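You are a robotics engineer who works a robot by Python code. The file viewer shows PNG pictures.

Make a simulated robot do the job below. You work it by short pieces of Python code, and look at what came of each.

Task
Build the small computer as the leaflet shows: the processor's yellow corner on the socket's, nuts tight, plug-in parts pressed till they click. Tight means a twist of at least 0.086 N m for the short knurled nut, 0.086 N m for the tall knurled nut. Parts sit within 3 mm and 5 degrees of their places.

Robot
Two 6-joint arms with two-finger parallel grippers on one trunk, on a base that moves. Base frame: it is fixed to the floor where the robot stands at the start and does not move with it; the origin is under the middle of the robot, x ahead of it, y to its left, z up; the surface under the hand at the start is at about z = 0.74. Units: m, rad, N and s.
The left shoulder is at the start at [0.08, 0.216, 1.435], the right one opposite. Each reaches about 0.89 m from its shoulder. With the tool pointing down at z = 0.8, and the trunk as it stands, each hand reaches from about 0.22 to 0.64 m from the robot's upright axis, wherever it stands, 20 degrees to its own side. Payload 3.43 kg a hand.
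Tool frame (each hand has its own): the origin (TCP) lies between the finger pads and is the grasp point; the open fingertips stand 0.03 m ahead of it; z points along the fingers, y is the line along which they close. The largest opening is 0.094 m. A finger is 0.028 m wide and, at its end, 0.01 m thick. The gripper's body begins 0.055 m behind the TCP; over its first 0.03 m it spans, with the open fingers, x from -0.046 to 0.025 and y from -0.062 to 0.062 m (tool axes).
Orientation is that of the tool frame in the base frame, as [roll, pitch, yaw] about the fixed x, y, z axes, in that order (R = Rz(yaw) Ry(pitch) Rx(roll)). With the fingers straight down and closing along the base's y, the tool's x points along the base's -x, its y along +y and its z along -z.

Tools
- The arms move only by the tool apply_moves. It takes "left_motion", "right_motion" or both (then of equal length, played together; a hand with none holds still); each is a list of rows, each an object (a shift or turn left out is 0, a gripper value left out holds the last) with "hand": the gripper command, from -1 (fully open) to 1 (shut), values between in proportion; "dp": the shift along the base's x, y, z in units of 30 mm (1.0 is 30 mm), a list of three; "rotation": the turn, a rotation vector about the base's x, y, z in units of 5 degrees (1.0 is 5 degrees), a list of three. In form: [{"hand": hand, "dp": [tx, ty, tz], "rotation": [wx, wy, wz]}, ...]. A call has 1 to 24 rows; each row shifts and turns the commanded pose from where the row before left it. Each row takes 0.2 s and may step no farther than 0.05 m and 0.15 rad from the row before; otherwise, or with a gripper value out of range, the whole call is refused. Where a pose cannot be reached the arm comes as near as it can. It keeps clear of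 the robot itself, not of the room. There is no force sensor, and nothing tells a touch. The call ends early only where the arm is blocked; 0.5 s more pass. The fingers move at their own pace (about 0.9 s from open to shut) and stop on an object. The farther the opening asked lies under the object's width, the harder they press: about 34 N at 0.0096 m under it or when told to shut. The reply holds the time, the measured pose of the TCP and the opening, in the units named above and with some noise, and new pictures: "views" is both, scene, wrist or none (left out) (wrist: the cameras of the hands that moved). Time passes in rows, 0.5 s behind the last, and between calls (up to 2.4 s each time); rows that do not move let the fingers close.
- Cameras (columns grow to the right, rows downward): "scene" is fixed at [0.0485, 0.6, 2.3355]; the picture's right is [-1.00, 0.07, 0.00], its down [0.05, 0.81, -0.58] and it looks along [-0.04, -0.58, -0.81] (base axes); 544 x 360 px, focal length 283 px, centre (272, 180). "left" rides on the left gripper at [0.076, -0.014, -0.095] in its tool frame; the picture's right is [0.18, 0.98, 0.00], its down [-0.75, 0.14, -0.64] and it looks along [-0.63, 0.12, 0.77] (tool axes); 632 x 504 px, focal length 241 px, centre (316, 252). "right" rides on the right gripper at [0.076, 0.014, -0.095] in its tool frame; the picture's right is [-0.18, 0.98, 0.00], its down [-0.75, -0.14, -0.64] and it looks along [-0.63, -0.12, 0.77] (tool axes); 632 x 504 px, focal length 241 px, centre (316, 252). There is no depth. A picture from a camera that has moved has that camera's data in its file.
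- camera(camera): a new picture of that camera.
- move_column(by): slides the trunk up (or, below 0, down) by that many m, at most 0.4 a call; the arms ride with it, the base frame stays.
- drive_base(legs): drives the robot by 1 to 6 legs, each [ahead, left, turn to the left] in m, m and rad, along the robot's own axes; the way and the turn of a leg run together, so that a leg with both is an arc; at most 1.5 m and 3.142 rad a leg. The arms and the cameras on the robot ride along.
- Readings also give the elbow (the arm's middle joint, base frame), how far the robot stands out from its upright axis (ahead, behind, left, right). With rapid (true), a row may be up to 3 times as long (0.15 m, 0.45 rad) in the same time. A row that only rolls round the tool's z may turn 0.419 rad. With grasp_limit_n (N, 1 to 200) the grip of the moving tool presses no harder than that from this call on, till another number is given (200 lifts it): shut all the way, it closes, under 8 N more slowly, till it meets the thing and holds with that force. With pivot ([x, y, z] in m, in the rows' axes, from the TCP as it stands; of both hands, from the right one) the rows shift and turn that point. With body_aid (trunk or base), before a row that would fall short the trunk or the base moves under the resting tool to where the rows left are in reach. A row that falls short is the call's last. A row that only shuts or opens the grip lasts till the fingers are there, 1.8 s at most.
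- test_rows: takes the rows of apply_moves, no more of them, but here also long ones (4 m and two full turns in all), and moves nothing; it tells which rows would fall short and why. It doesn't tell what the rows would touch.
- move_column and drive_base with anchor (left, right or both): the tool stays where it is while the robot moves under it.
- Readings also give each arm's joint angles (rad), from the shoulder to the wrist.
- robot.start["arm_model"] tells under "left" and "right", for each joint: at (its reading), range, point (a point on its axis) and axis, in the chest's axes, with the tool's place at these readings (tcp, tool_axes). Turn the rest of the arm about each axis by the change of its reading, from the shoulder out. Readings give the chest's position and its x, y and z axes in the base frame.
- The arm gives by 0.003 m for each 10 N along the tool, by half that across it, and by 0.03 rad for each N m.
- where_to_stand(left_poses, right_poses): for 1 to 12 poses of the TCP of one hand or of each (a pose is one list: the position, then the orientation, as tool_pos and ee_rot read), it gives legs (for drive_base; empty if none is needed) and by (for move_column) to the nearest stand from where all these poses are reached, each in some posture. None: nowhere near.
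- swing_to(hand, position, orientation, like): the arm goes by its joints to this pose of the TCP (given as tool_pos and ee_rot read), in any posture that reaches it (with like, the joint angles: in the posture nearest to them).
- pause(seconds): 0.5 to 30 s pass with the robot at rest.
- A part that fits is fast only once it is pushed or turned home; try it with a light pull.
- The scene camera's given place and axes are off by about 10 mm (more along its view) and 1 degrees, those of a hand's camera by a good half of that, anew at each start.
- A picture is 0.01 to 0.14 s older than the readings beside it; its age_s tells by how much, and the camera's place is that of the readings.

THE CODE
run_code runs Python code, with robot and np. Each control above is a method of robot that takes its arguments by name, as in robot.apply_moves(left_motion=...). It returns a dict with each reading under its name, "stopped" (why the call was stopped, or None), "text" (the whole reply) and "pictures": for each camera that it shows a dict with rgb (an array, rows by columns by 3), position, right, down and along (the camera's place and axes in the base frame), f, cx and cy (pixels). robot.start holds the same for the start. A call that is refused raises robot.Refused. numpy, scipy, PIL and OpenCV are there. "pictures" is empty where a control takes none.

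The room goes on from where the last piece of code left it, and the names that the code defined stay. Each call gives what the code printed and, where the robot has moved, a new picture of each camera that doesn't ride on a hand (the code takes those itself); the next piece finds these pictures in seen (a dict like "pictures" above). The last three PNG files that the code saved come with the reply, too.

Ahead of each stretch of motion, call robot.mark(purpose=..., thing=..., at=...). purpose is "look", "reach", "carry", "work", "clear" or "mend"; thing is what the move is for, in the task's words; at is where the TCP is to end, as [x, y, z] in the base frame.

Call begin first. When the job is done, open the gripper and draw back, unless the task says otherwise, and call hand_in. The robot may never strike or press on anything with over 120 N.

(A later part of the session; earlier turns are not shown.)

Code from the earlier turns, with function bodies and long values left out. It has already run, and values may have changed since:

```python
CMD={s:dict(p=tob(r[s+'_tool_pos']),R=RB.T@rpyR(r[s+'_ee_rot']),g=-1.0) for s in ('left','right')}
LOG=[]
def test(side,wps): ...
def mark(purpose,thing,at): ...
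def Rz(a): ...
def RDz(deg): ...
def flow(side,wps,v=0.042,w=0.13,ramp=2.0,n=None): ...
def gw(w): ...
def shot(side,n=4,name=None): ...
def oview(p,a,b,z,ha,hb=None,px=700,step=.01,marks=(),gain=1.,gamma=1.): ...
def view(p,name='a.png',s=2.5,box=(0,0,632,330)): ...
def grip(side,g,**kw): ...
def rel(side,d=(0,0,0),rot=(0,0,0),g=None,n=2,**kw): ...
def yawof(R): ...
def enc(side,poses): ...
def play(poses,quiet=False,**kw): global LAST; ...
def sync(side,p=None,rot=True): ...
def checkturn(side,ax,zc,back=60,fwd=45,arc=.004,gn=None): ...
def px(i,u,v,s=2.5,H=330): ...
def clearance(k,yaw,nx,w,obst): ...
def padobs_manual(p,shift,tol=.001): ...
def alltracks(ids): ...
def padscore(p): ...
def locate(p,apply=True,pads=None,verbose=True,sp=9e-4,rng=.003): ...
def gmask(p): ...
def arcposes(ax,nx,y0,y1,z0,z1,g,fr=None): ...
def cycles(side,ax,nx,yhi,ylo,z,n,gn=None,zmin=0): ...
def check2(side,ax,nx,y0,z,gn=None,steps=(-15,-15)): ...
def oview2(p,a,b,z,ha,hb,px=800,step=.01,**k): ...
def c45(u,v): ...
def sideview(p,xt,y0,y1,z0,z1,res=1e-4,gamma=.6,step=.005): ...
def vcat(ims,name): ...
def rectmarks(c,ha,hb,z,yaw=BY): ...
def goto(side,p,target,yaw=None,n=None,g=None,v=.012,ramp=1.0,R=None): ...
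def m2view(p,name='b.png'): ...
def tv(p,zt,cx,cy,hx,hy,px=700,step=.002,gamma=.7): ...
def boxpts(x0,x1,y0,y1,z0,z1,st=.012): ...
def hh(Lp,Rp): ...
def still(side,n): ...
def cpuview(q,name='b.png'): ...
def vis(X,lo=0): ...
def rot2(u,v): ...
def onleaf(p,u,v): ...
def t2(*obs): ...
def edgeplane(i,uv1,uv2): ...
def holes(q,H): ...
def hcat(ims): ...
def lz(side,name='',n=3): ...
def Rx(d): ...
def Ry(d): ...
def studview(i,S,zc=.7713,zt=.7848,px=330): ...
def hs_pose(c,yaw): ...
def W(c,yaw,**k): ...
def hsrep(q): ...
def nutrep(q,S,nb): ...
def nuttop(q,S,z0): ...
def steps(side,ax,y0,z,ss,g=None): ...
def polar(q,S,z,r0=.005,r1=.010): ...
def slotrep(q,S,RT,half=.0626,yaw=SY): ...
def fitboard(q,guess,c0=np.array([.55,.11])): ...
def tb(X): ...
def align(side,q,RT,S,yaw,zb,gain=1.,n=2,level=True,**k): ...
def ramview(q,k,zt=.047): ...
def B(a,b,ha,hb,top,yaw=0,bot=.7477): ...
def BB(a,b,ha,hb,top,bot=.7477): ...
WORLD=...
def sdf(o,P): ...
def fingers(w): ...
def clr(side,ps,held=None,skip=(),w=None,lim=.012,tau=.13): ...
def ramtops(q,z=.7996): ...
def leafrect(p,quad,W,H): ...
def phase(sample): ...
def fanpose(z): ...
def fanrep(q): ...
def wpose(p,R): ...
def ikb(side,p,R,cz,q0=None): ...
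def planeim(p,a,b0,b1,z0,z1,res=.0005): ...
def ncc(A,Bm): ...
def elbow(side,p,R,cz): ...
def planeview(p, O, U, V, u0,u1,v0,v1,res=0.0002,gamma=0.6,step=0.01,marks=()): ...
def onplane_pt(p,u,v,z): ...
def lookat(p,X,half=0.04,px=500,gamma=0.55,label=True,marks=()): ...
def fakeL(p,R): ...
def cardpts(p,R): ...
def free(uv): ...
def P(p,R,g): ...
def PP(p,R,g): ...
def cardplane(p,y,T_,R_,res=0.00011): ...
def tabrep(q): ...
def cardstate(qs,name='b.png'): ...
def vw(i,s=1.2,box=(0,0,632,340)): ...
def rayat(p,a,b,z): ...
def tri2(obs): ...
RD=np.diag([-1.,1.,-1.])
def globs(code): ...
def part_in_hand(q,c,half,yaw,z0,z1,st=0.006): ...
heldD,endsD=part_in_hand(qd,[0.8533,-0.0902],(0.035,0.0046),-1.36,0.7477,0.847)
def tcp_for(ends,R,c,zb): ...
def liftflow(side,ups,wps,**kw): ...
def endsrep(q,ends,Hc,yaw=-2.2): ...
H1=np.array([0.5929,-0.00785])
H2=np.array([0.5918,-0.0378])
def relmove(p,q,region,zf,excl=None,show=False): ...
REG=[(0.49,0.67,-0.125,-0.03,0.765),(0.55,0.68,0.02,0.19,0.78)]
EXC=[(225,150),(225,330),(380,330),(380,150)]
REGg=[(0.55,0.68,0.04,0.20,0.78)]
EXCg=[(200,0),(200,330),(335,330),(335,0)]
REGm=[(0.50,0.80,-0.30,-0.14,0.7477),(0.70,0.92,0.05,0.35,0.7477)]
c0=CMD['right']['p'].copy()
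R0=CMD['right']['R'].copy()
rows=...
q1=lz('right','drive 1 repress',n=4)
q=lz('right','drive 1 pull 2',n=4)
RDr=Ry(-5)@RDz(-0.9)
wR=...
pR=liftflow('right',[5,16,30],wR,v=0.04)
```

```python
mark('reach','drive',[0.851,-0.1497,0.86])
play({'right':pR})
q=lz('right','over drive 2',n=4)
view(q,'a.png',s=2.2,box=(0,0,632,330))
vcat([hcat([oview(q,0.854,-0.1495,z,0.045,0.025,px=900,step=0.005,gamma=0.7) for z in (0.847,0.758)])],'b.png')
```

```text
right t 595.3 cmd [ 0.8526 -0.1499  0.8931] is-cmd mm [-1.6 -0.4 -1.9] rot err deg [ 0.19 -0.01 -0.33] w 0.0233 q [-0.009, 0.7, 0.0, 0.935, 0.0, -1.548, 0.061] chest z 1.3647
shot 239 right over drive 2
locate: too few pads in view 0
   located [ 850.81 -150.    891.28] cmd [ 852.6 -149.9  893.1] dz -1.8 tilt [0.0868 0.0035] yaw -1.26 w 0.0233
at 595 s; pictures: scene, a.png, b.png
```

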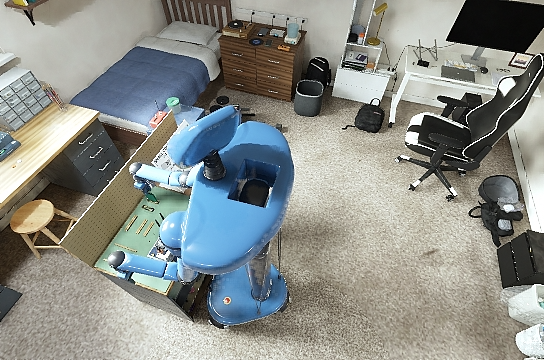

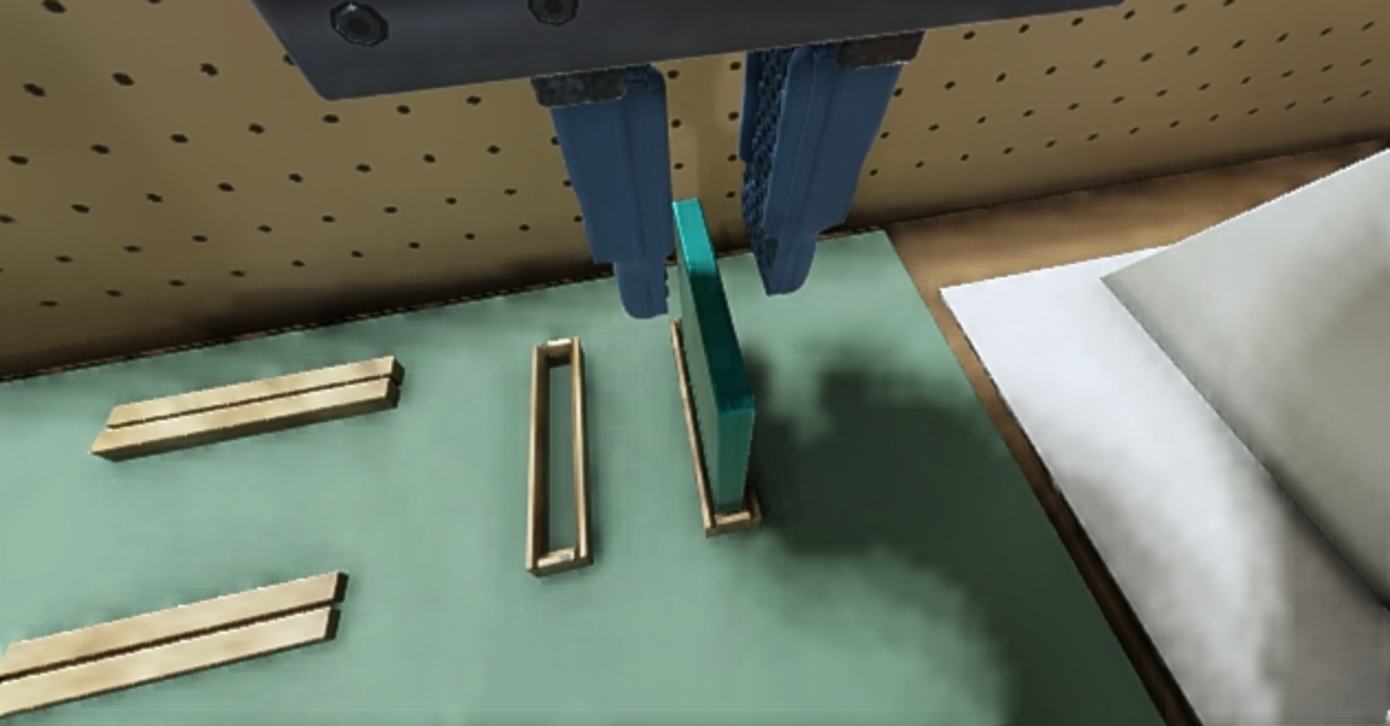

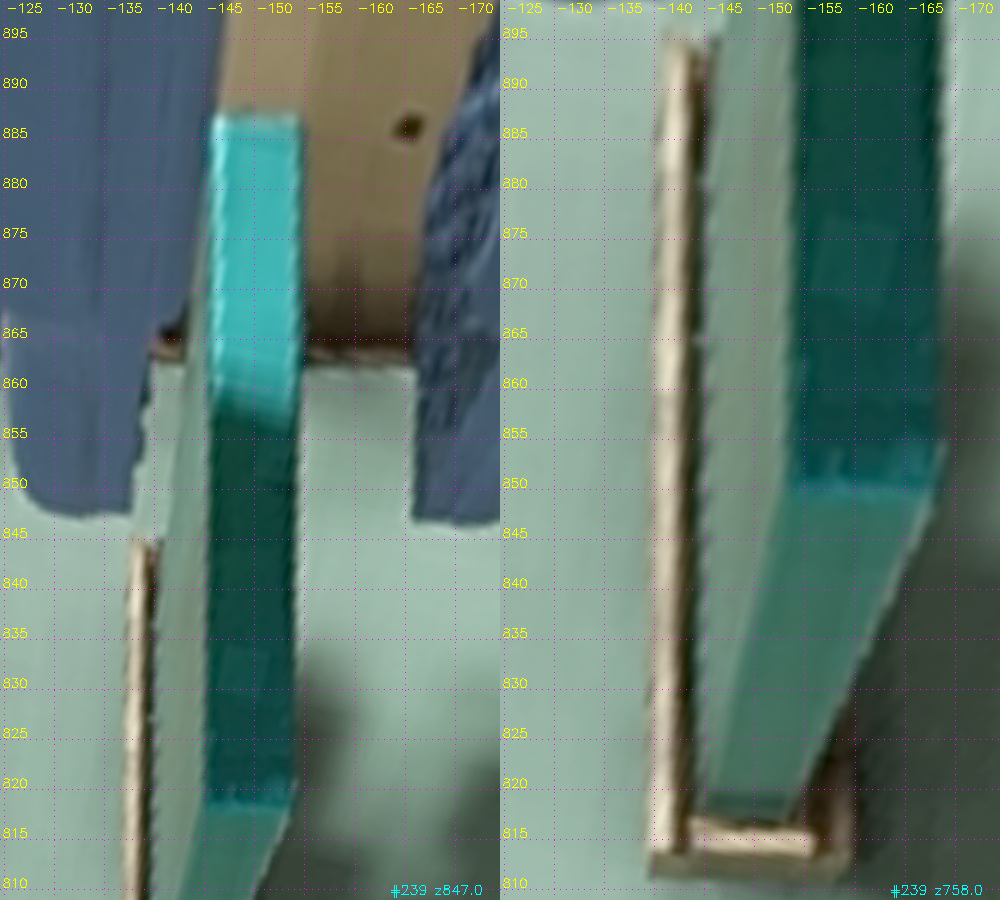

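```python
goto('right',q,np.array([0.8508,-0.1500,0.8595]),R=Ry(-5)@RDz(-0.9),n=5)
q=lz('right','drive 2 pre-grip',n=3); qp=q
ok=abs(q['T'][1]+0.150)<0.0012 and abs(q['T'][2]-0.8598)<0.0015
print(ok)
if ok:
    grip('right',1.0)
    q=lz('right','drive 2 gripped',n=3); qd=q
vcat([hcat([oview(s,0.854,-0.1495,z,0.045,0.02,px=900,step=0.005,gamma=0.7) for s,z in ((qp,0.847),(q,0.847),(q,0.758))])],'b.png')
```

```text
right t 596.9 cmd [ 0.8526 -0.1499  0.8613] is-cmd mm [-1.4  0.2 -0.4] rot err deg [ 0.4  -0.03 -0.14] w 0.0233 q [-0.009, 0.716, 0.0, 0.813, 0.002, -1.44, 0.051] chest z 1.3647
shot 240 right drive 2 pre-grip
locate: too few pads in view 0
   located [ 850.89 -149.8   860.89] cmd [ 852.6 -149.9  861.3] dz -0.4 tilt [0.088  0.0036] yaw -0.73 w 0.0233
True
right t 597.6 cmd [ 0.8526 -0.1499  0.8613] is-cmd mm [-2.2 -0.5 -1. ] rot err deg [ 0.12  0.02 -0.19] w 0.0085 q [-0.01, 0.712, 0.0, 0.817, -0.005, -1.442, 0.054] chest z 1.3647
shot 241 right drive 2 gripped
locate: too few pads in view 0
   located [ 850.19 -150.31  860.11] cmd [ 852.6 -149.9  861.3] dz -1.2 tilt [ 0.087  -0.0009] yaw -0.74 w 0.0085
at 598 s; pictures: scene, b.png
```

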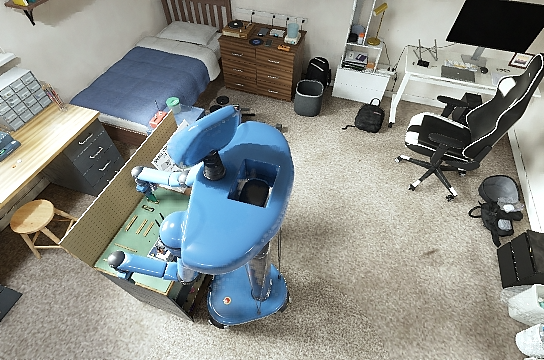

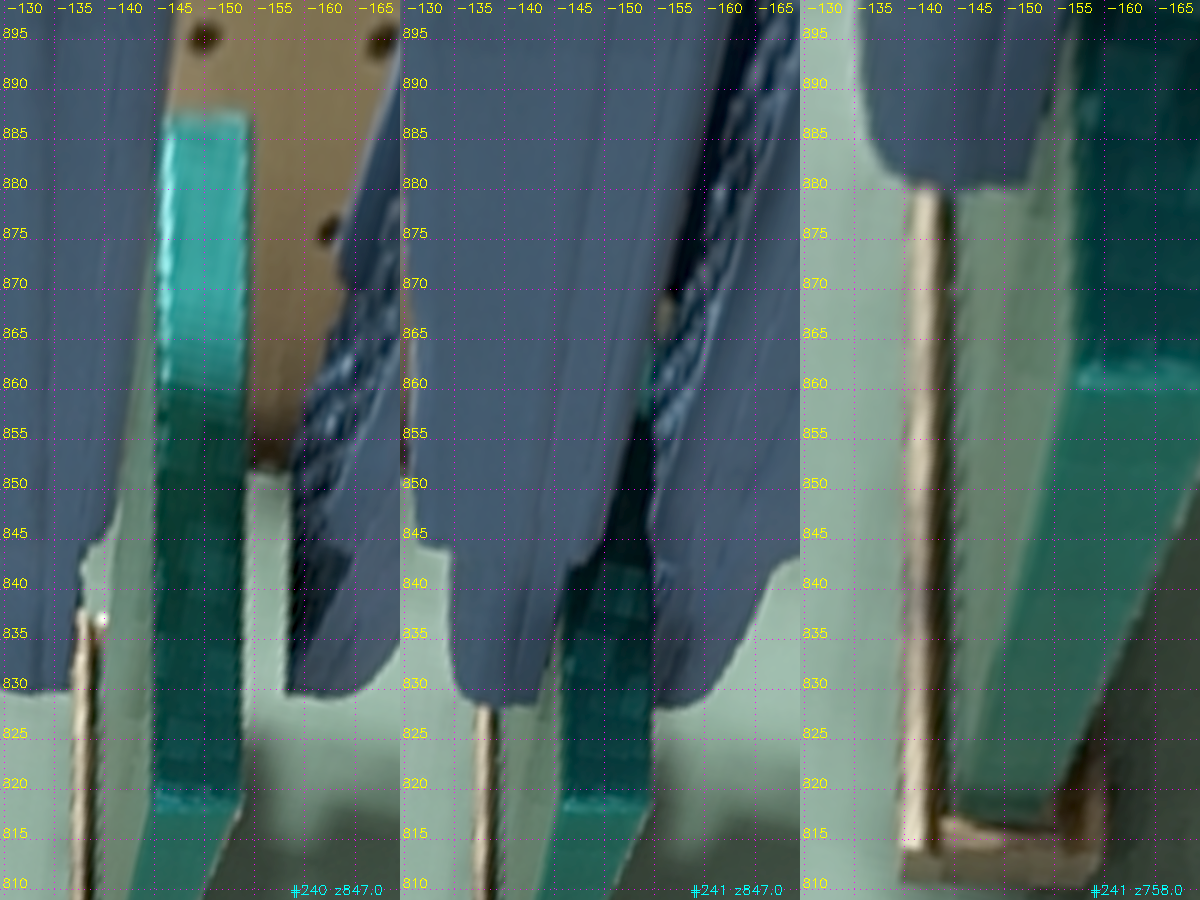

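```python
heldD,endsD=part_in_hand(qd,[0.8526,-0.1503],(0.035,0.0046),-0.74,0.7477,0.847)
print(np.round(endsD*1000,1))
WORLD.pop('drive2',None); WORLD['wood2']=B(0.854,-0.150,0.041,0.010,0.759,-1.1)
RDh=Ry(-4.95)@RDz(-2.1)
t2=tcp_for(endsD,RDh,H2,0.786); print(t2)
p0=CMD['right']['p'].copy()
wR=[dict(p=p0+[-0.002,0,0.036],R=CMD['right']['R']),dict(p=np.array([0.81,-0.147,0.904]),R=CMD['right']['R']),dict(p=np.array([0.66,-0.098,0.903]),R=RDh),dict(p=t2+[0.001,-0.0013,0.001],R=RDh)]
pR=liftflow('right',[4,12,23],wR,v=0.035)
clr('right',pR,held=heldD,lim=0.025,skip=('wood2',))
print(test('right',[dict(p=p_,R=R_) for p_,R_,g_ in pR]))
mark('carry','drive',[t2[0],t2[1],0.866])
play({'right':pR})
q=lz('right','drive 2 over holder',n=4)
X=endsrep(q,endsD,H2)
view(q,'a.png',s=2.2,box=(0,0,632,330))
vcat([hcat([oview(q,0.592,-0.026,0.773,0.046,0.03,px=900,step=0.005,gamma=0.6),oview(q,0.58,-0.038,X[0,2],0.03,0.02,px=900,step=0.005,gamma=0.6,marks=[X[0]+[0,0.0046,0],X[0]-[0,0.0046,0]])])],'b.png')
```

```text
[[ 42.2   0.  109.1]
 [-27.5   0.  115.2]
 [ 33.6   0.   10.2]
 [-36.1   0.   16.3]]
[ 0.5895 -0.0381  0.8984]
clearance: {('peg', 'body'): (np.float64(19.2), 1), ('frame', 'held'): (np.float64(23.2), 12), ('dh', 'held'): (np.float64(14.0), 14), ('drive1', 'finger'): (np.float64(19.5), 14), ('drive1', 'held'): (np.float64(22.0), 14)} rows 14
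every row is in reach
None
right t 600.9 cmd [ 0.5905 -0.0393  0.8994] is-cmd mm [-2.  -0.  -0.5] rot err deg [-0.11  0.18 -0.26] w 0.0084 q [-0.37, 0.014, 0.0, 1.991, -0.037, -1.929, 0.428] chest z 1.3647
shot 242 right drive 2 over holder
locate: too few pads 3
   located [588.03 -39.11 899.14] cmd [590.5 -39.3 899.4] dz -0.3 tilt [ 0.0829 -0.0018] yaw -2.34 w 0.0084
bottom: across -1.18 / -1.35 along -1.77 z 786.87 / 786.58 | top: across -1.40 along -1.36 z 886.02
at 601 s; pictures: scene, a.png, b.png
```

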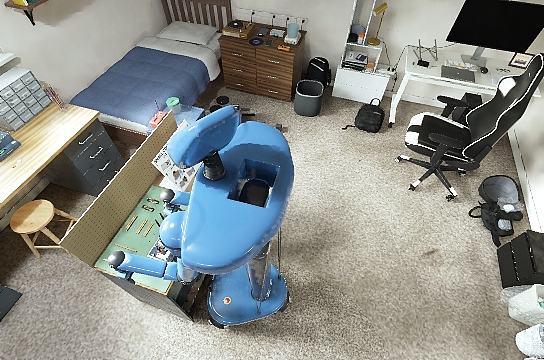

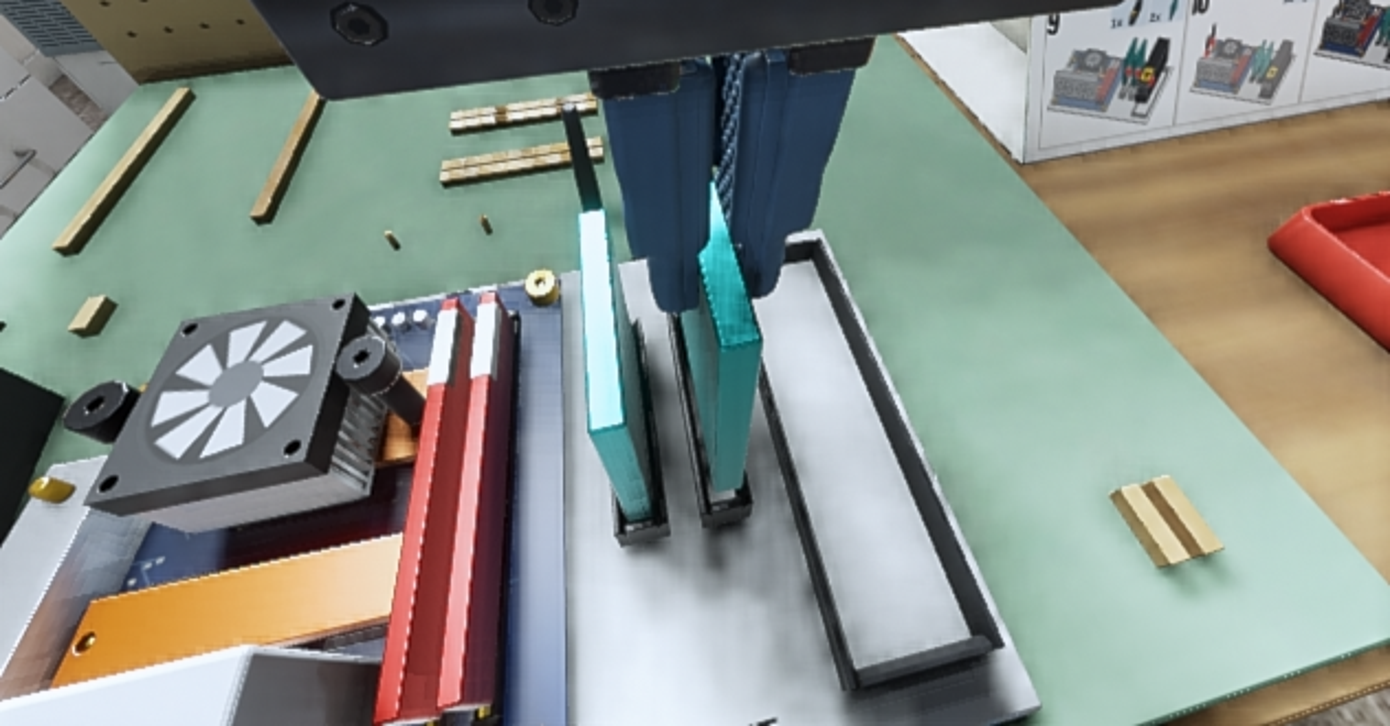

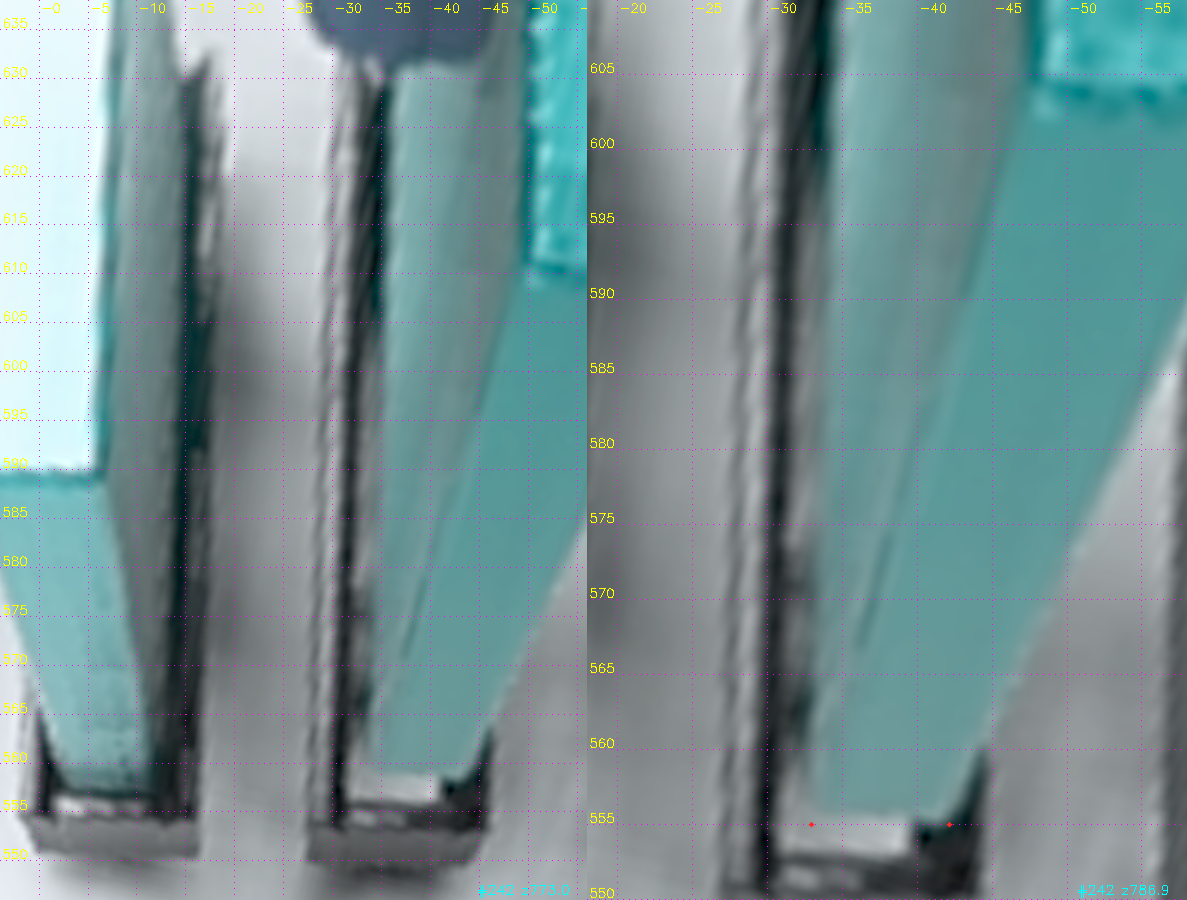

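```python
endsD[:2,0]-=0.0005
c0=CMD['right']['p'].copy(); R0=CMD['right']['R'].copy(); R1=Rx(0.1)@Ry(-0.15)@Rz(np.radians(0.1))@R0
rows=[(c0+np.array([1.0,0.4,-3])/1000,R1,1.0),(c0+np.array([1.7,0.7,-8])/1000,R1,1.0),(c0+np.array([1.7,0.7,-13])/1000,R1,1.0),(c0+np.array([1.7,0.7,-18])/1000,R1,1.0)]
play({'right':rows})
q=lz('right','drive 2 in 1',n=3); X=endsrep(q,endsD,H2)
vcat([hcat([oview(q,0.592,-0.026,0.773,0.046,0.03,px=900,step=0.005,gamma=0.6)])],'b.png')
```

```text
right t 602.2 cmd [ 0.5921 -0.0387  0.8814] is-cmd mm [-2.6  0.4 -1.2] rot err deg [-0.15 -0.03 -0.35] w 0.0084 q [-0.372, 0.002, 0.0, 1.944, -0.037, -1.864, 0.431] chest z 1.3647
shot 243 right drive 2 in 1
locate: too few pads 2 [-0.0006 -0.0017  0.    ]
   located [589.24 -38.16 880.36] cmd [592.1 -38.7 881.4] dz -1.1 tilt [ 0.0893 -0.0009] yaw -2.36 w 0.0084
bottom: across -0.05 / -0.24 along 0.62 z 767.92 / 768.08 | top: across -0.40 along -0.10 z 867.26
at 602 s; pictures: scene, b.png
```

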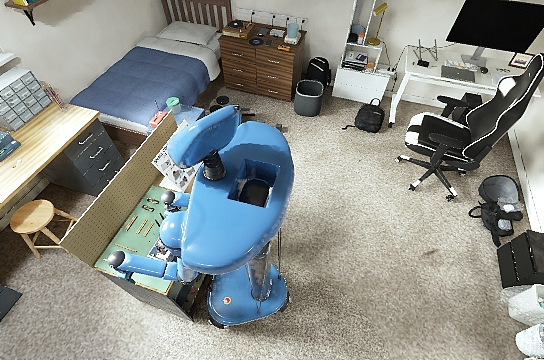

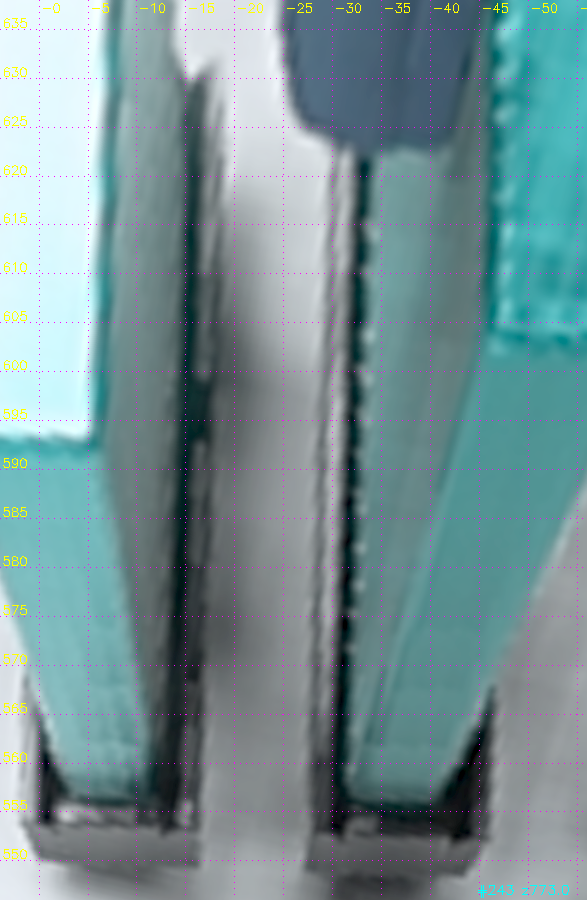

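```python
mark('work','drive',[0.5895,-0.038,0.865])
c0=CMD['right']['p'].copy(); R0=CMD['right']['R'].copy()
rows=[(c0+np.array([dx,0,dz])/1000,R0,1.0) for dx,dz in ((0,-3),(0,-7.5),(0,-12),(0,-15.5),(0.1,-18),(0.2,-20),(0.3,-21.8))]
play({'right':rows})
q1=lz('right','drive 2 pressed',n=4); X=endsrep(q1,endsD,H2)
vcat([hcat([oview(q1,0.592,-0.026,0.773,0.046,0.03,px=900,step=0.005,gamma=0.6),oview(q1,0.592,-0.022,0.852,0.046,0.03,px=900,step=0.005,gamma=0.8)])],'b.png')
```

```text
right t 603.8 cmd [ 0.5924 -0.0386  0.8595] is-cmd mm [-2.8  0.7  6.7] rot err deg [-0.06  0.09 -0.19] w 0.0084 q [-0.37, -0.002, 0.0, 1.899, -0.033, -1.819, 0.429] chest z 1.3661
shot 244 right drive 2 pressed
locate: too few pads 2
   located [589.51 -37.81 865.9 ] cmd [592.4 -38.6 859.5] dz 6.4 tilt [0.087  0.0009] yaw -2.24 w 0.0084
bottom: across 0.40 / 0.37 along 0.60 z 753.54 / 753.53 | top: across -0.01 along 0.12 z 852.79
at 604 s; pictures: scene, b.png
```

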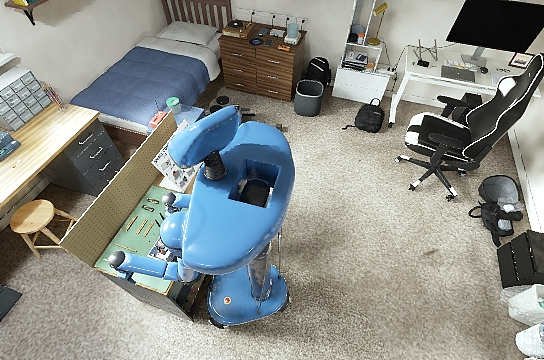

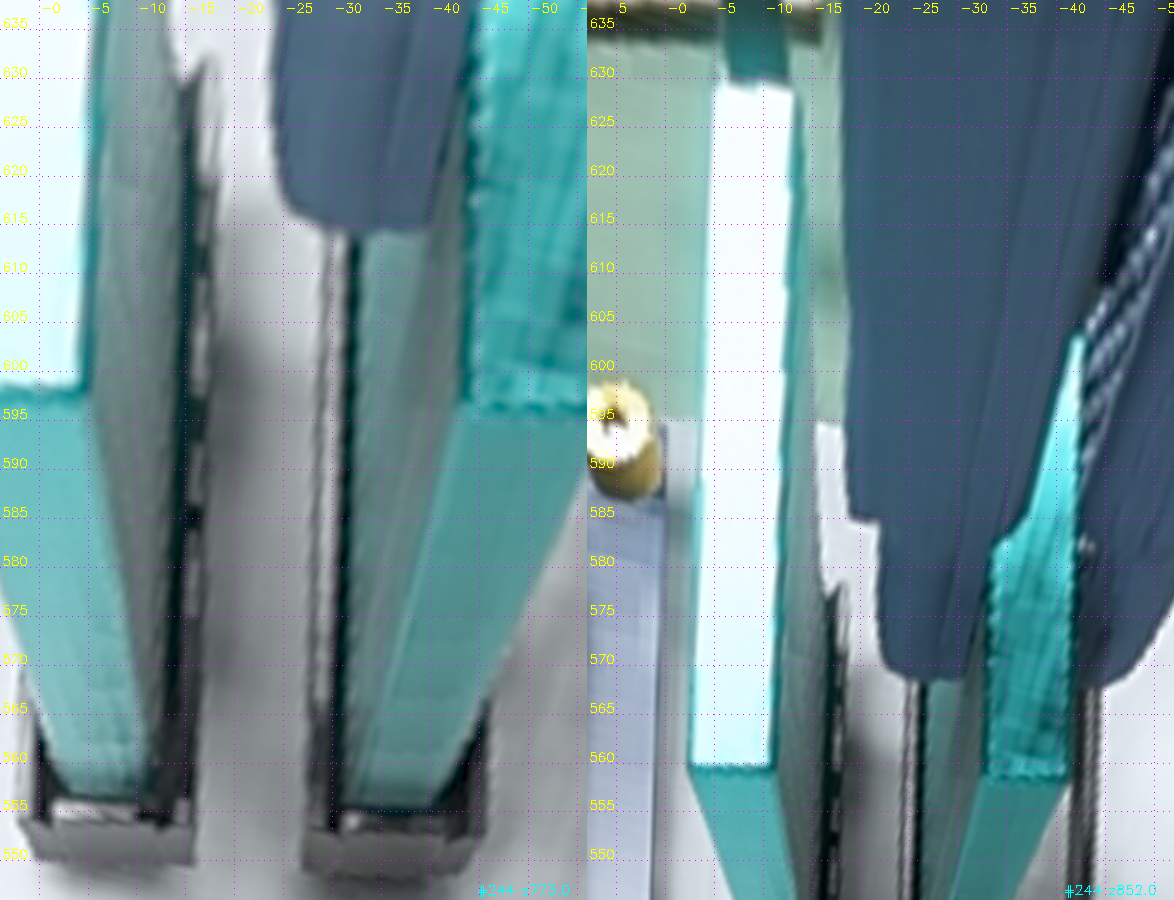

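```python
rel('right',(-0.4,0,7.5),n=3)
q=lz('right','drive 2 pull',n=4); X=endsrep(q,endsD,H2)
REG2=[(0.49,0.67,-0.125,-0.06,0.765),(0.55,0.68,0.02,0.19,0.78)]
relmove(q1,q,REG2,0.772,EXC); relmove(q1,q,REGm,0.75,EXC)
# the frame for the power supply, from the two hover pictures
vcat([hcat([oview(LOG[i],0.577,-0.086,0.765,0.088,0.03,px=1300,step=0.005,gamma=0.6) for i in (230,242,244)])],'a.png')
for i in (230,242,244): print(np.round(LOG[i]['position']*1000,1))
```

```text
right t 604.6 cmd [ 0.5921 -0.0387  0.867 ] is-cmd mm [-2.6  0.7 -1.7] rot err deg [ 0.03  0.06 -0.23] w 0.0084 q [-0.37, -0.007, 0.0, 1.908, -0.033, -1.82, 0.431] chest z 1.3643
shot 245 right drive 2 pull
locate: too few pads 3
   located [589.51 -37.88 865.28] cmd [592.1 -38.7 867. ] dz -1.7 tilt [0.0873 0.002 ] yaw -2.27 w 0.0084
bottom: across 0.48 / 0.43 along 0.64 z 752.91 / 752.92 | top: across -0.06 along 0.13 z 852.17
moved mm [-0.04 -0.1  -0.07] deg [ 0.04 -0.02  0.01] n 199 med res 0.10
moved mm [-0.11 -0.16 -0.08] deg [ 0.04 -0.02  0.01] n 40 med res 0.08
[513.7  10.3 984. ]
[509.9 -19.9 984.7]
[511.  -19.  951.2]
at 605 s; pictures: scene, a.png
```

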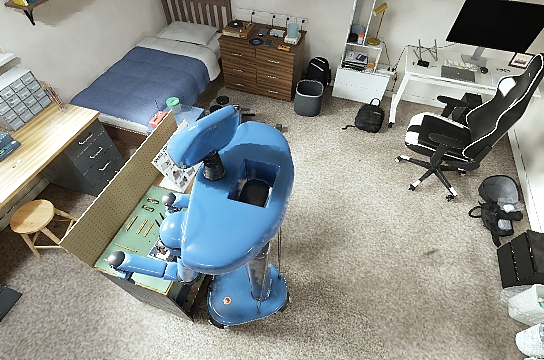

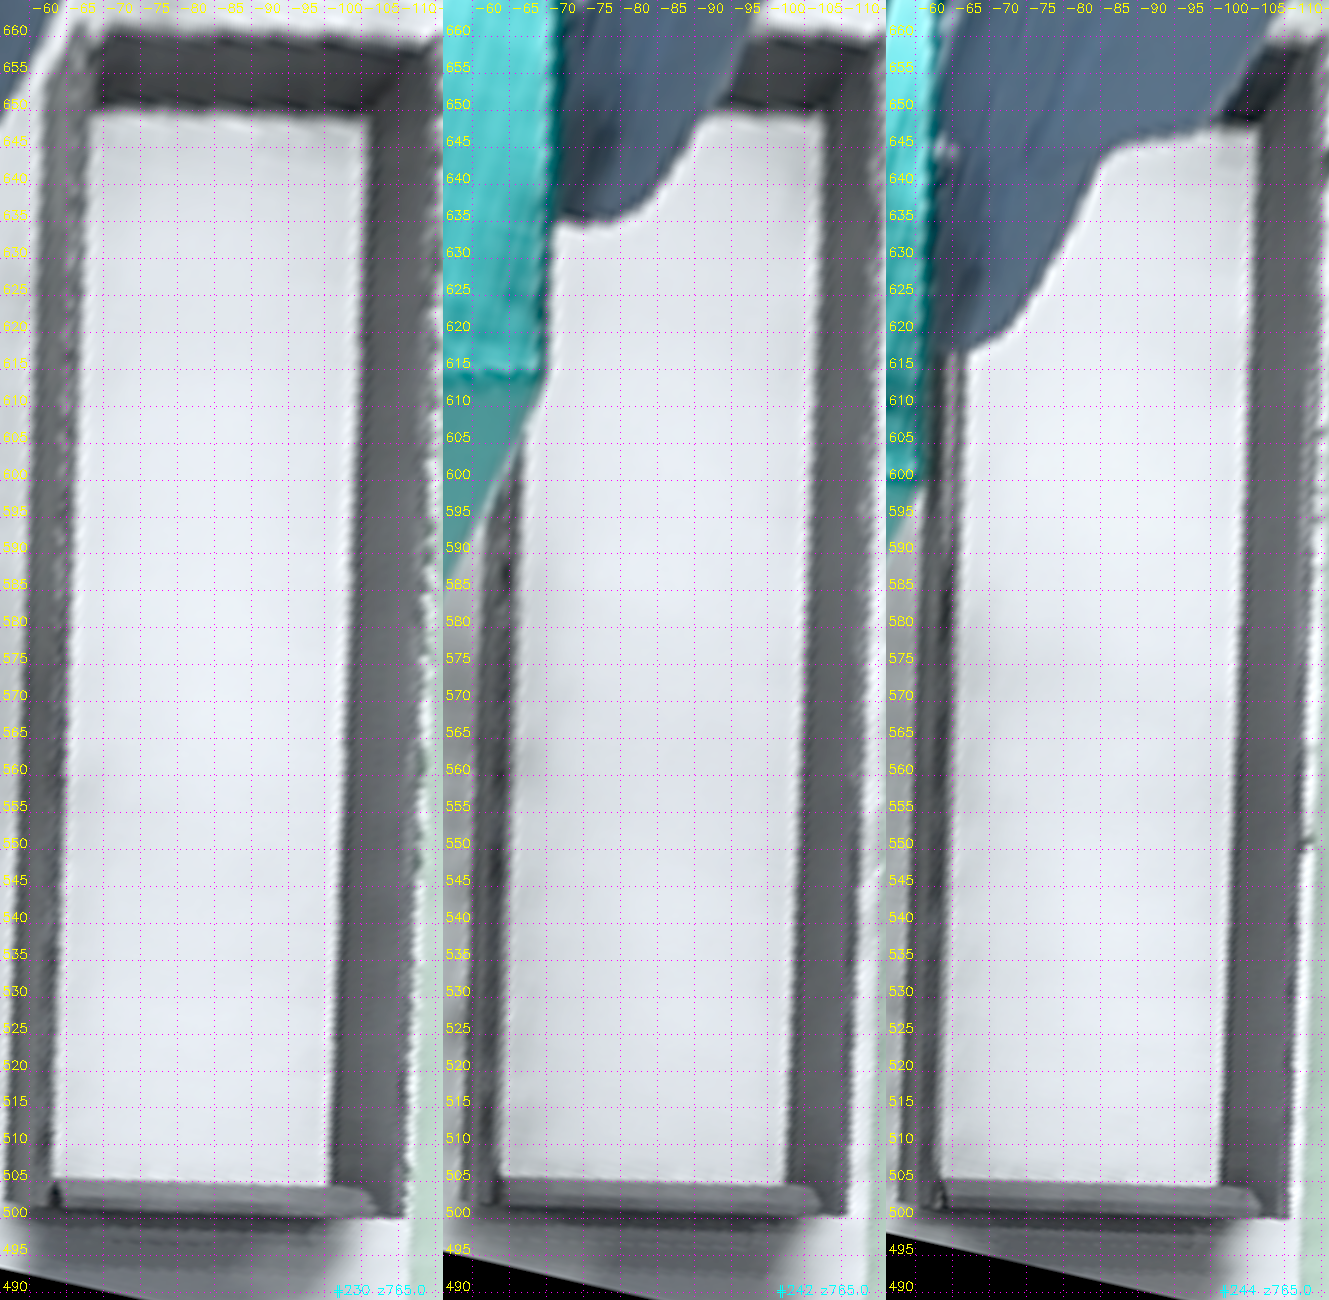

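```python
FR=np.array([0.5810,-0.0882])
WORLD['drive2']=B(H2[0],H2[1],0.035,0.0046,0.8522,-2.2)
WORLD['frame']=B(FR[0],FR[1],0.080,0.0255,0.765,-2.25)
ql=lz('left','psu from wait',n=4)
print(np.round(ql['position']*1000,1), np.round(LOG[217]['position']*1000,1))
vcat([hcat([oview(s,0.592,0.258,0.829,0.088,0.04,px=1200,step=0.005,gamma=0.7) for s in (LOG[217],ql)])],'a.png')
print(vis(np.array([0.52,0.247,0.829]),0)[:12])
```

```text
shot 246 left psu from wait
locate: too few pads 1
   located [620.01 331.43 888.42] cmd [620.  330.  888.1] dz 0.3 tilt [-0.0007 -0.0049] yaw 1.93 w 0.0542
[547.8 314.6 975.9] [ 547.9  314.8 1031.6]
[(51, 'l', 61), (52, 'l', 89), (50, 'l', 100), (43, 'l', 101), (45, 'l', 101), (46, 'l', 101), (42, 'l', 102), (44, 'l', 102), (47, 'l', 103), (16, 'l', 105)]
at 605 s; pictures: a.png
```

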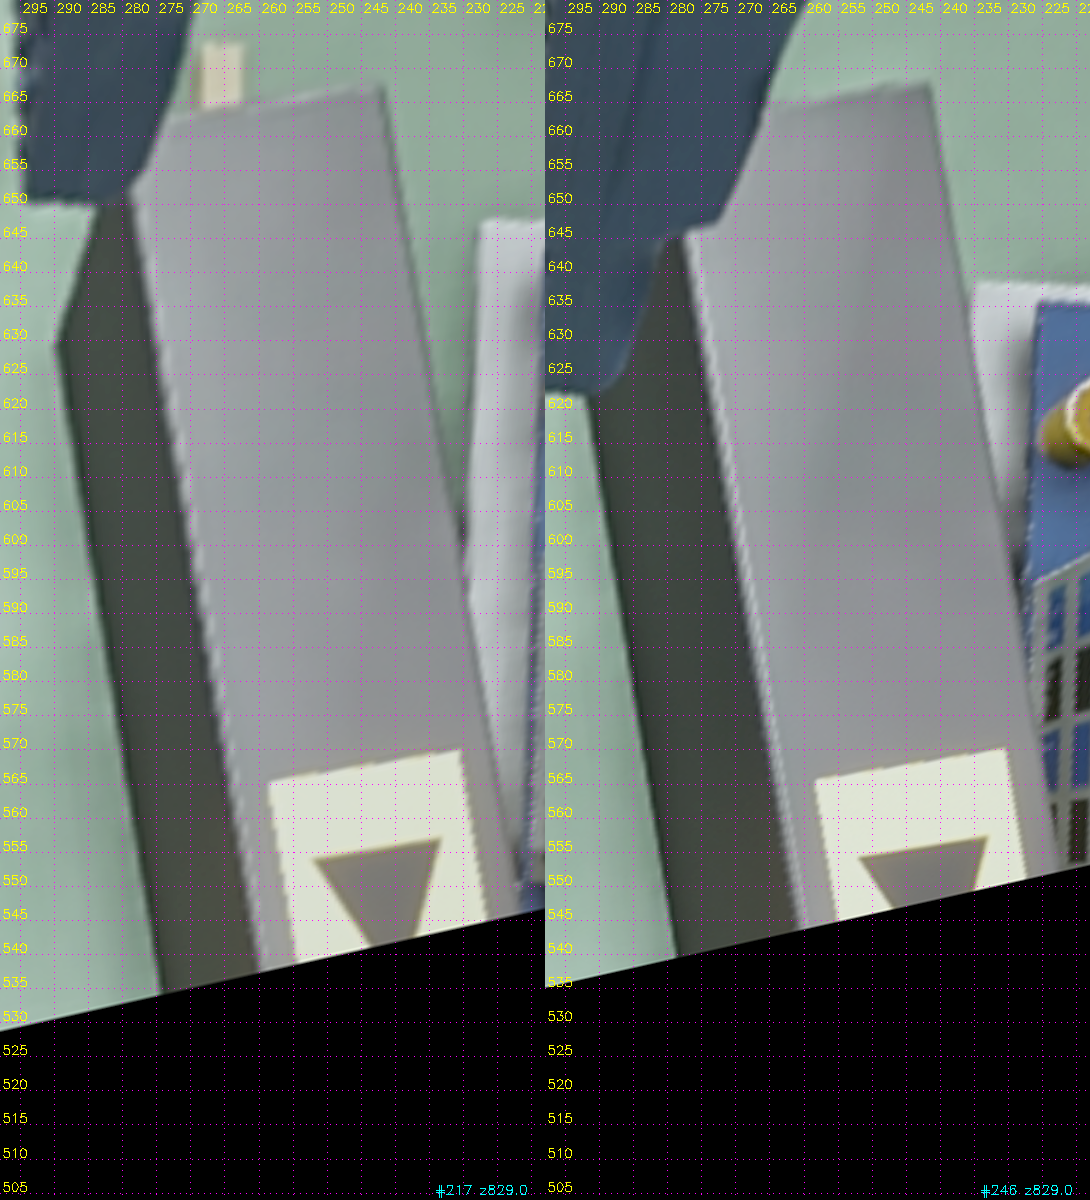

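```python
WORLD['psu']=B(0.5905,0.2491,0.075,0.020,0.829,9.3)
def RP(yaw,pitch): return Rz(np.radians(yaw))@Ry(-pitch)@RD
for cz in (1.39,1.40,1.41,1.42):
  for pitch in (5,8):
    e=[ikb('left',np.array(p),RP(y,pitch),cz)[1]*1000 for p,y in (([0.589,0.249,0.842],9.3),([0.595,0.245,0.945],9),([0.60,0.19,0.96],6),([0.60,0.10,0.962],3),([0.59,-0.02,0.962],0),([0.579,-0.088,0.95],-2),([0.579,-0.088,0.84],-2))]
    print(cz,pitch,np.round(e,1))
  e=[ikb('left',np.array(p),RDz(y),cz)[1]*1000 for p,y in (([0.718,-0.05,0.835],0),([0.718,0.0,0.835],0),([0.562,0.182,0.90],0),([0.605,0.18,0.90],0))]
  print('   antennas',np.round(e,1))
print(vis(np.array([0.718,0.002,0.80]),0)[:12]); print(vis(np.array([0.718,-0.05,0.80]),0)[:12])
```

```text
1.39 5 [0.  0.  5.9 4.8 0.  0.  0. ]
1.39 8 [0. 0. 0. 0. 0. 0. 0.]
   antennas [0. 0. 0. 0.]
1.4 5 [0. 0. 0. 0. 0. 0. 0.]
1.4 8 [0. 0. 0. 0. 0. 0. 0.]
   antennas [0. 0. 0. 0.]
1.41 5 [0. 0. 0. 0. 0. 0. 0.]
1.41 8 [0. 0. 0. 0. 0. 0. 0.]
   antennas [0. 0. 0. 0.]
1.42 5 [0. 0. 0. 0. 0. 0. 0.]
1.42 8 [0. 0. 0. 0. 0. 0. 0.]
   antennas [0.6 0.  0.  0. ]
[(134, 'r', 107), (135, 'r', 107), (133, 'r', 130), (72, 'r', 131), (73, 'r', 131), (71, 'r', 132), (74, 'r', 135), (162, 'r', 137), (163, 'r', 137), (78, 'r', 142)]
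[(202, 'r', 93), (201, 'r', 116), (82, 'r', 209), (85, 'r', 210), (87, 'r', 210), (149, 'r', 216), (143, 'r', 217), (152, 'r', 217), (160, 'r', 217), (142, 'r', 218)]
at 605 s; pictures: none, as the robot has not moved
```

```python
mark('clear','drive',[0.54,-0.31,0.895])
rel('right',(0,0,-1.2),n=1,quiet=True)
grip('right',gw(0.018))
wR=[dict(p=np.array([0.588,-0.052,0.903]),R=CMD['right']['R']),dict(p=np.array([0.54,-0.31,0.897]),R=CMD['right']['R'],g=gw(0.04))]
pR=liftflow('right',[5,16,30],wR,v=0.04)
RPs=RP(9.4,6)
wL=[dict(p=np.array([0.5885,0.2475,0.882]),R=RPs,g=gw(0.056))]
pL=still('left',3)+flow('left',wL,n=len(pR)-3)
clr('right',pR,lim=0.02); clr('left',pL,lim=0.025); print(hh(pL,pR))
print(test('right',[dict(p=p_,R=R_) for p_,R_,g_ in pR])); print(test('left',wL))
```

```text
right t 605.8 cmd [ 0.5921 -0.0387  0.8658] is-cmd mm [-2.6  0.6 -0.7] rot err deg [ 0.02  0.09 -0.18] w 0.0174 q [-0.37, -0.007, 0.0, 1.906, -0.033, -1.819, 0.429] chest z 1.3646
clearance: {('drive1', 'finger'): (np.float64(6.2), 1), ('drive2', 'finger'): (np.float64(3.6), 1)} rows 12
clearance: {('psu', 'finger'): (np.float64(21.7), 11)} rows 12
[244. 244. 244. 251. 272. 299. 326. 353. 380. 407. 424. 430.]
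every row is in reach
None
every row is in reach
None
at 606 s; pictures: scene
```

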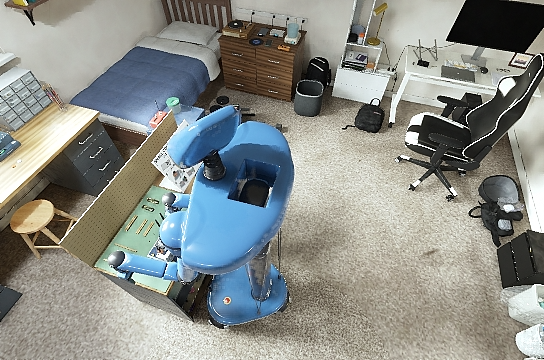

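```python
mark('reach','power supply',[0.5883,0.2487,0.842])
play({'left':pL,'right':pR})
q=lz('left','over psu',n=4)
view(q,'a.png',s=2.2,box=(0,0,632,330))
vcat([hcat([oview(q,0.592,0.250,0.829,0.088,0.04,px=1200,step=0.005,gamma=0.7)])],'b.png')
qr=shot('right',3,'right rest')
view(qr,'c.png',s=2.0,box=(0,0,632,400))
```

```text
left t 608.6 cmd [0.5886 0.2474 0.8821] is-cmd mm [0.2 1.8 0. ] rot err deg [-0.04  0.13 -0.29] w 0.0559 q [-0.066, -0.044, 0.0, 1.998, -0.021, -1.854, 0.187] chest z 1.3646
right t 608.6 cmd [ 0.54   -0.3098  0.897 ] is-cmd mm [-3.9  0.2 -1.4] rot err deg [ 0.05  0.06 -0.23] w 0.0398 q [0.504, -0.115, 0.0, 2.117, 0.047, -1.923, -0.417] chest z 1.3646
shot 247 left over psu
locate: too few pads 3
   located [588.87 249.37 882.42] cmd [588.6 247.4 882.1] dz 0.3 tilt [0.101  0.0165] yaw 9.11 w 0.0559
shot 248 right right rest
at 609 s; pictures: scene, a.png, b.png, c.png
```

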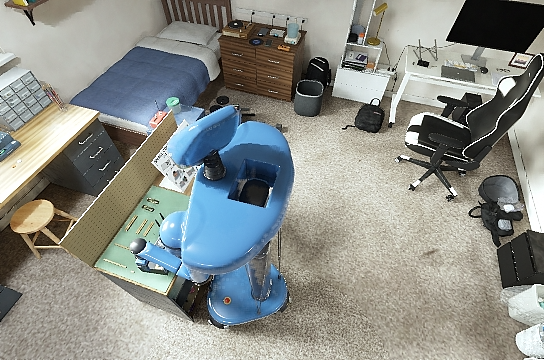

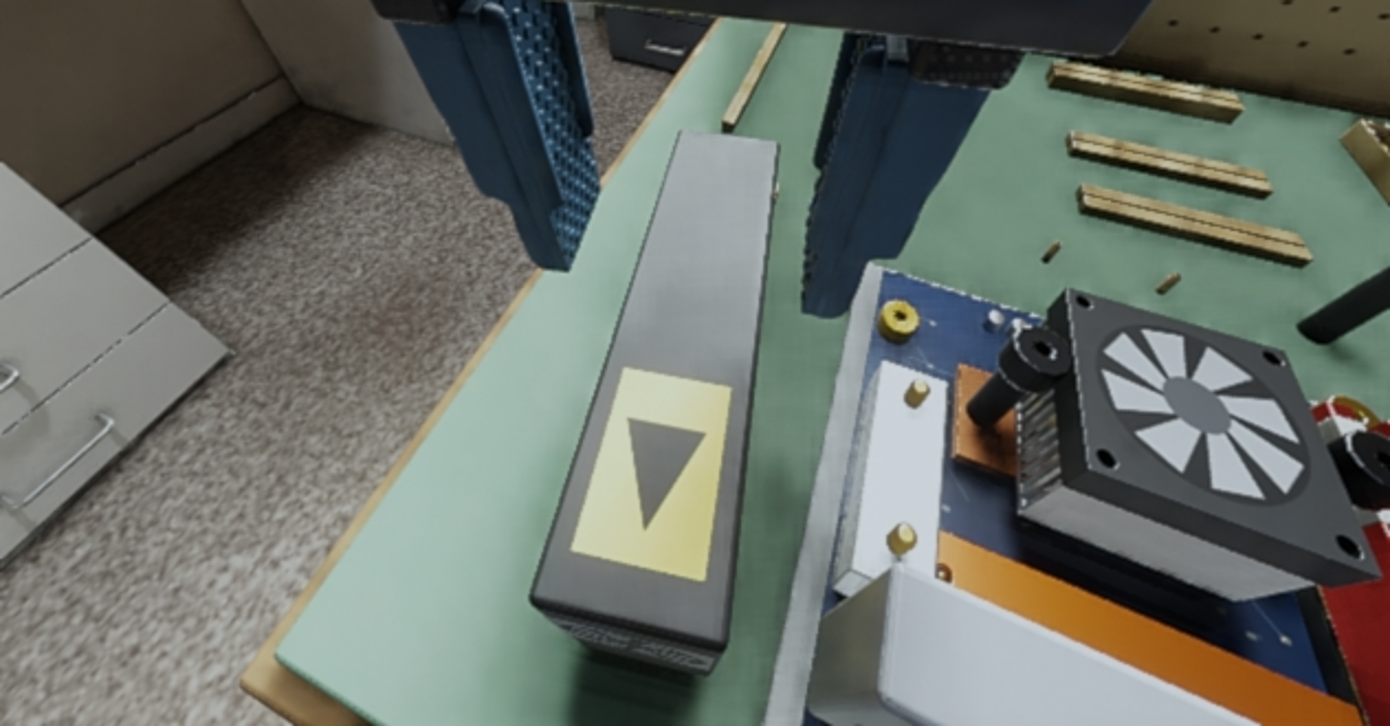

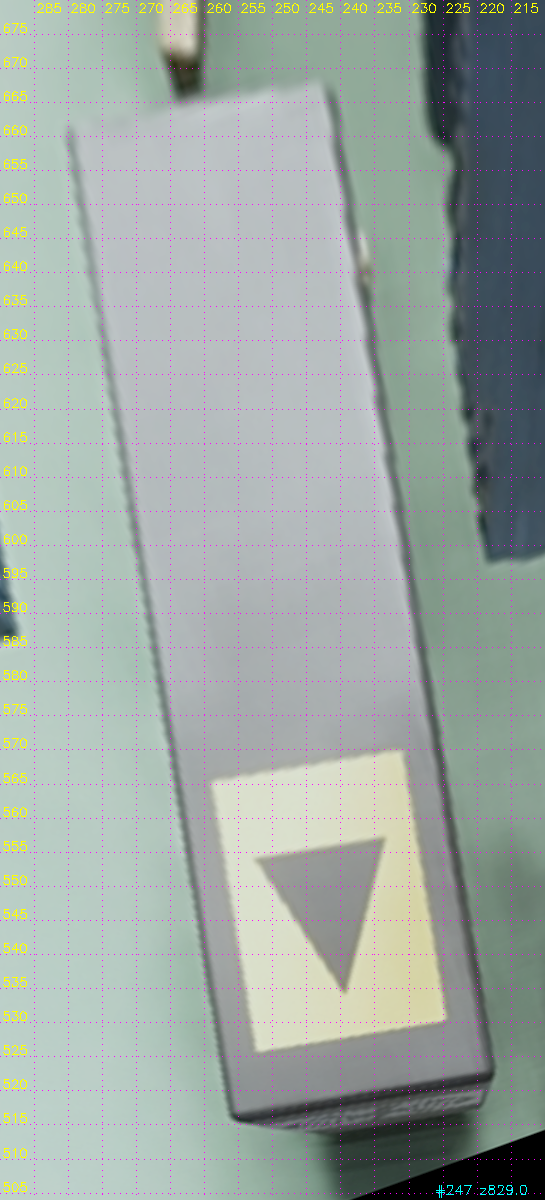

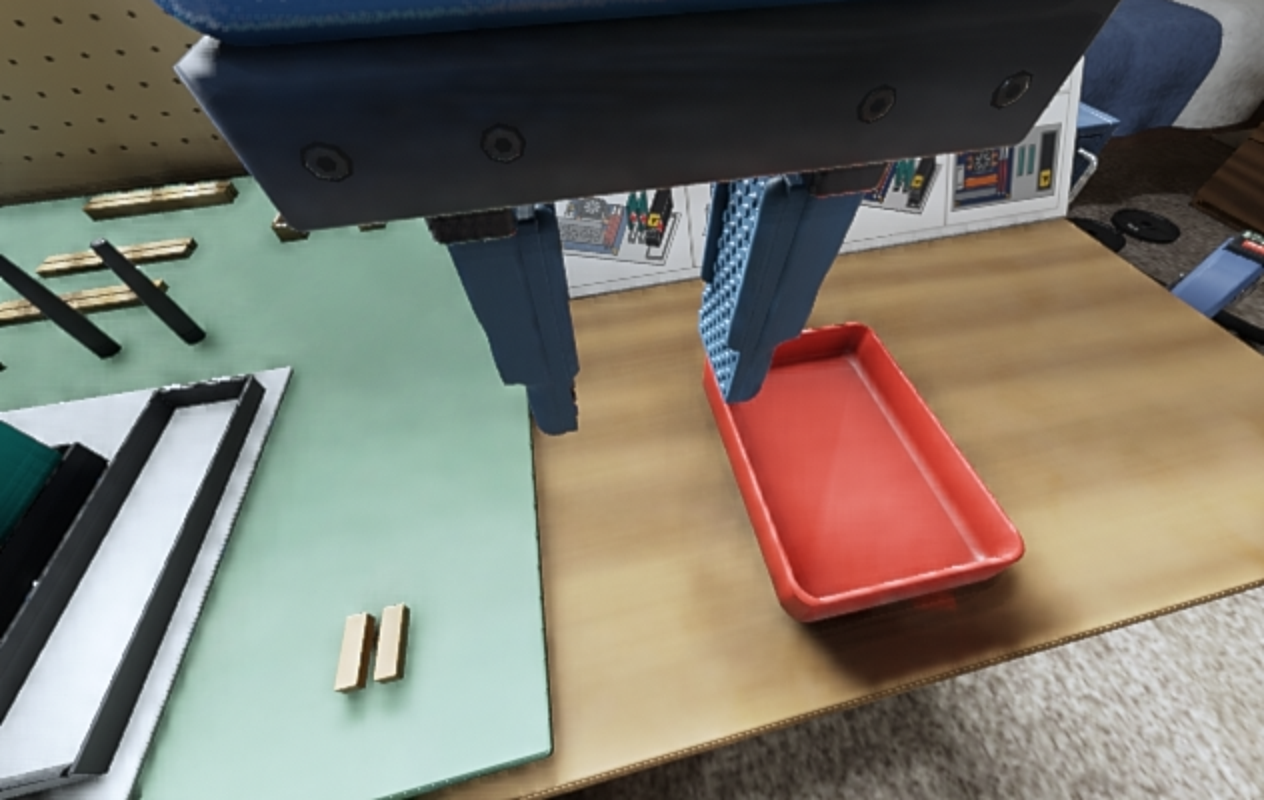

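```python
WORLD['psu']=B(0.5917,0.2487,0.074,0.0198,0.829,9.27)
goto('left',q,np.array([0.5894,0.2483,0.8420]),R=RP(9.5,6),n=5)
q=lz('left','psu pre-grip',n=3); qp=q
vcat([hcat([oview(q,0.592,0.250,0.829,0.088,0.04,px=1100,step=0.005,gamma=0.7)])],'b.png')
print(np.round((np.array([0.5917,0.2487,0.829])-q['T'])@q['Rt']*1000,1))
```

```text
left t 610.0 cmd [0.589  0.2463 0.8416] is-cmd mm [-1.   0.8  0.2] rot err deg [ 0.02  0.32 -0.23] w 0.0559 q [-0.072, -0.068, 0.0, 1.894, -0.023, -1.726, 0.204] chest z 1.3646
shot 249 left psu pre-grip
locate: too few pads 3
   located [588.56 246.86 841.97] cmd [589.  246.3 841.6] dz 0.4 tilt [0.0995 0.0174] yaw 9.57 w 0.0559
[-2.1  1.3 13.2]
at 610 s; pictures: scene, b.png
```

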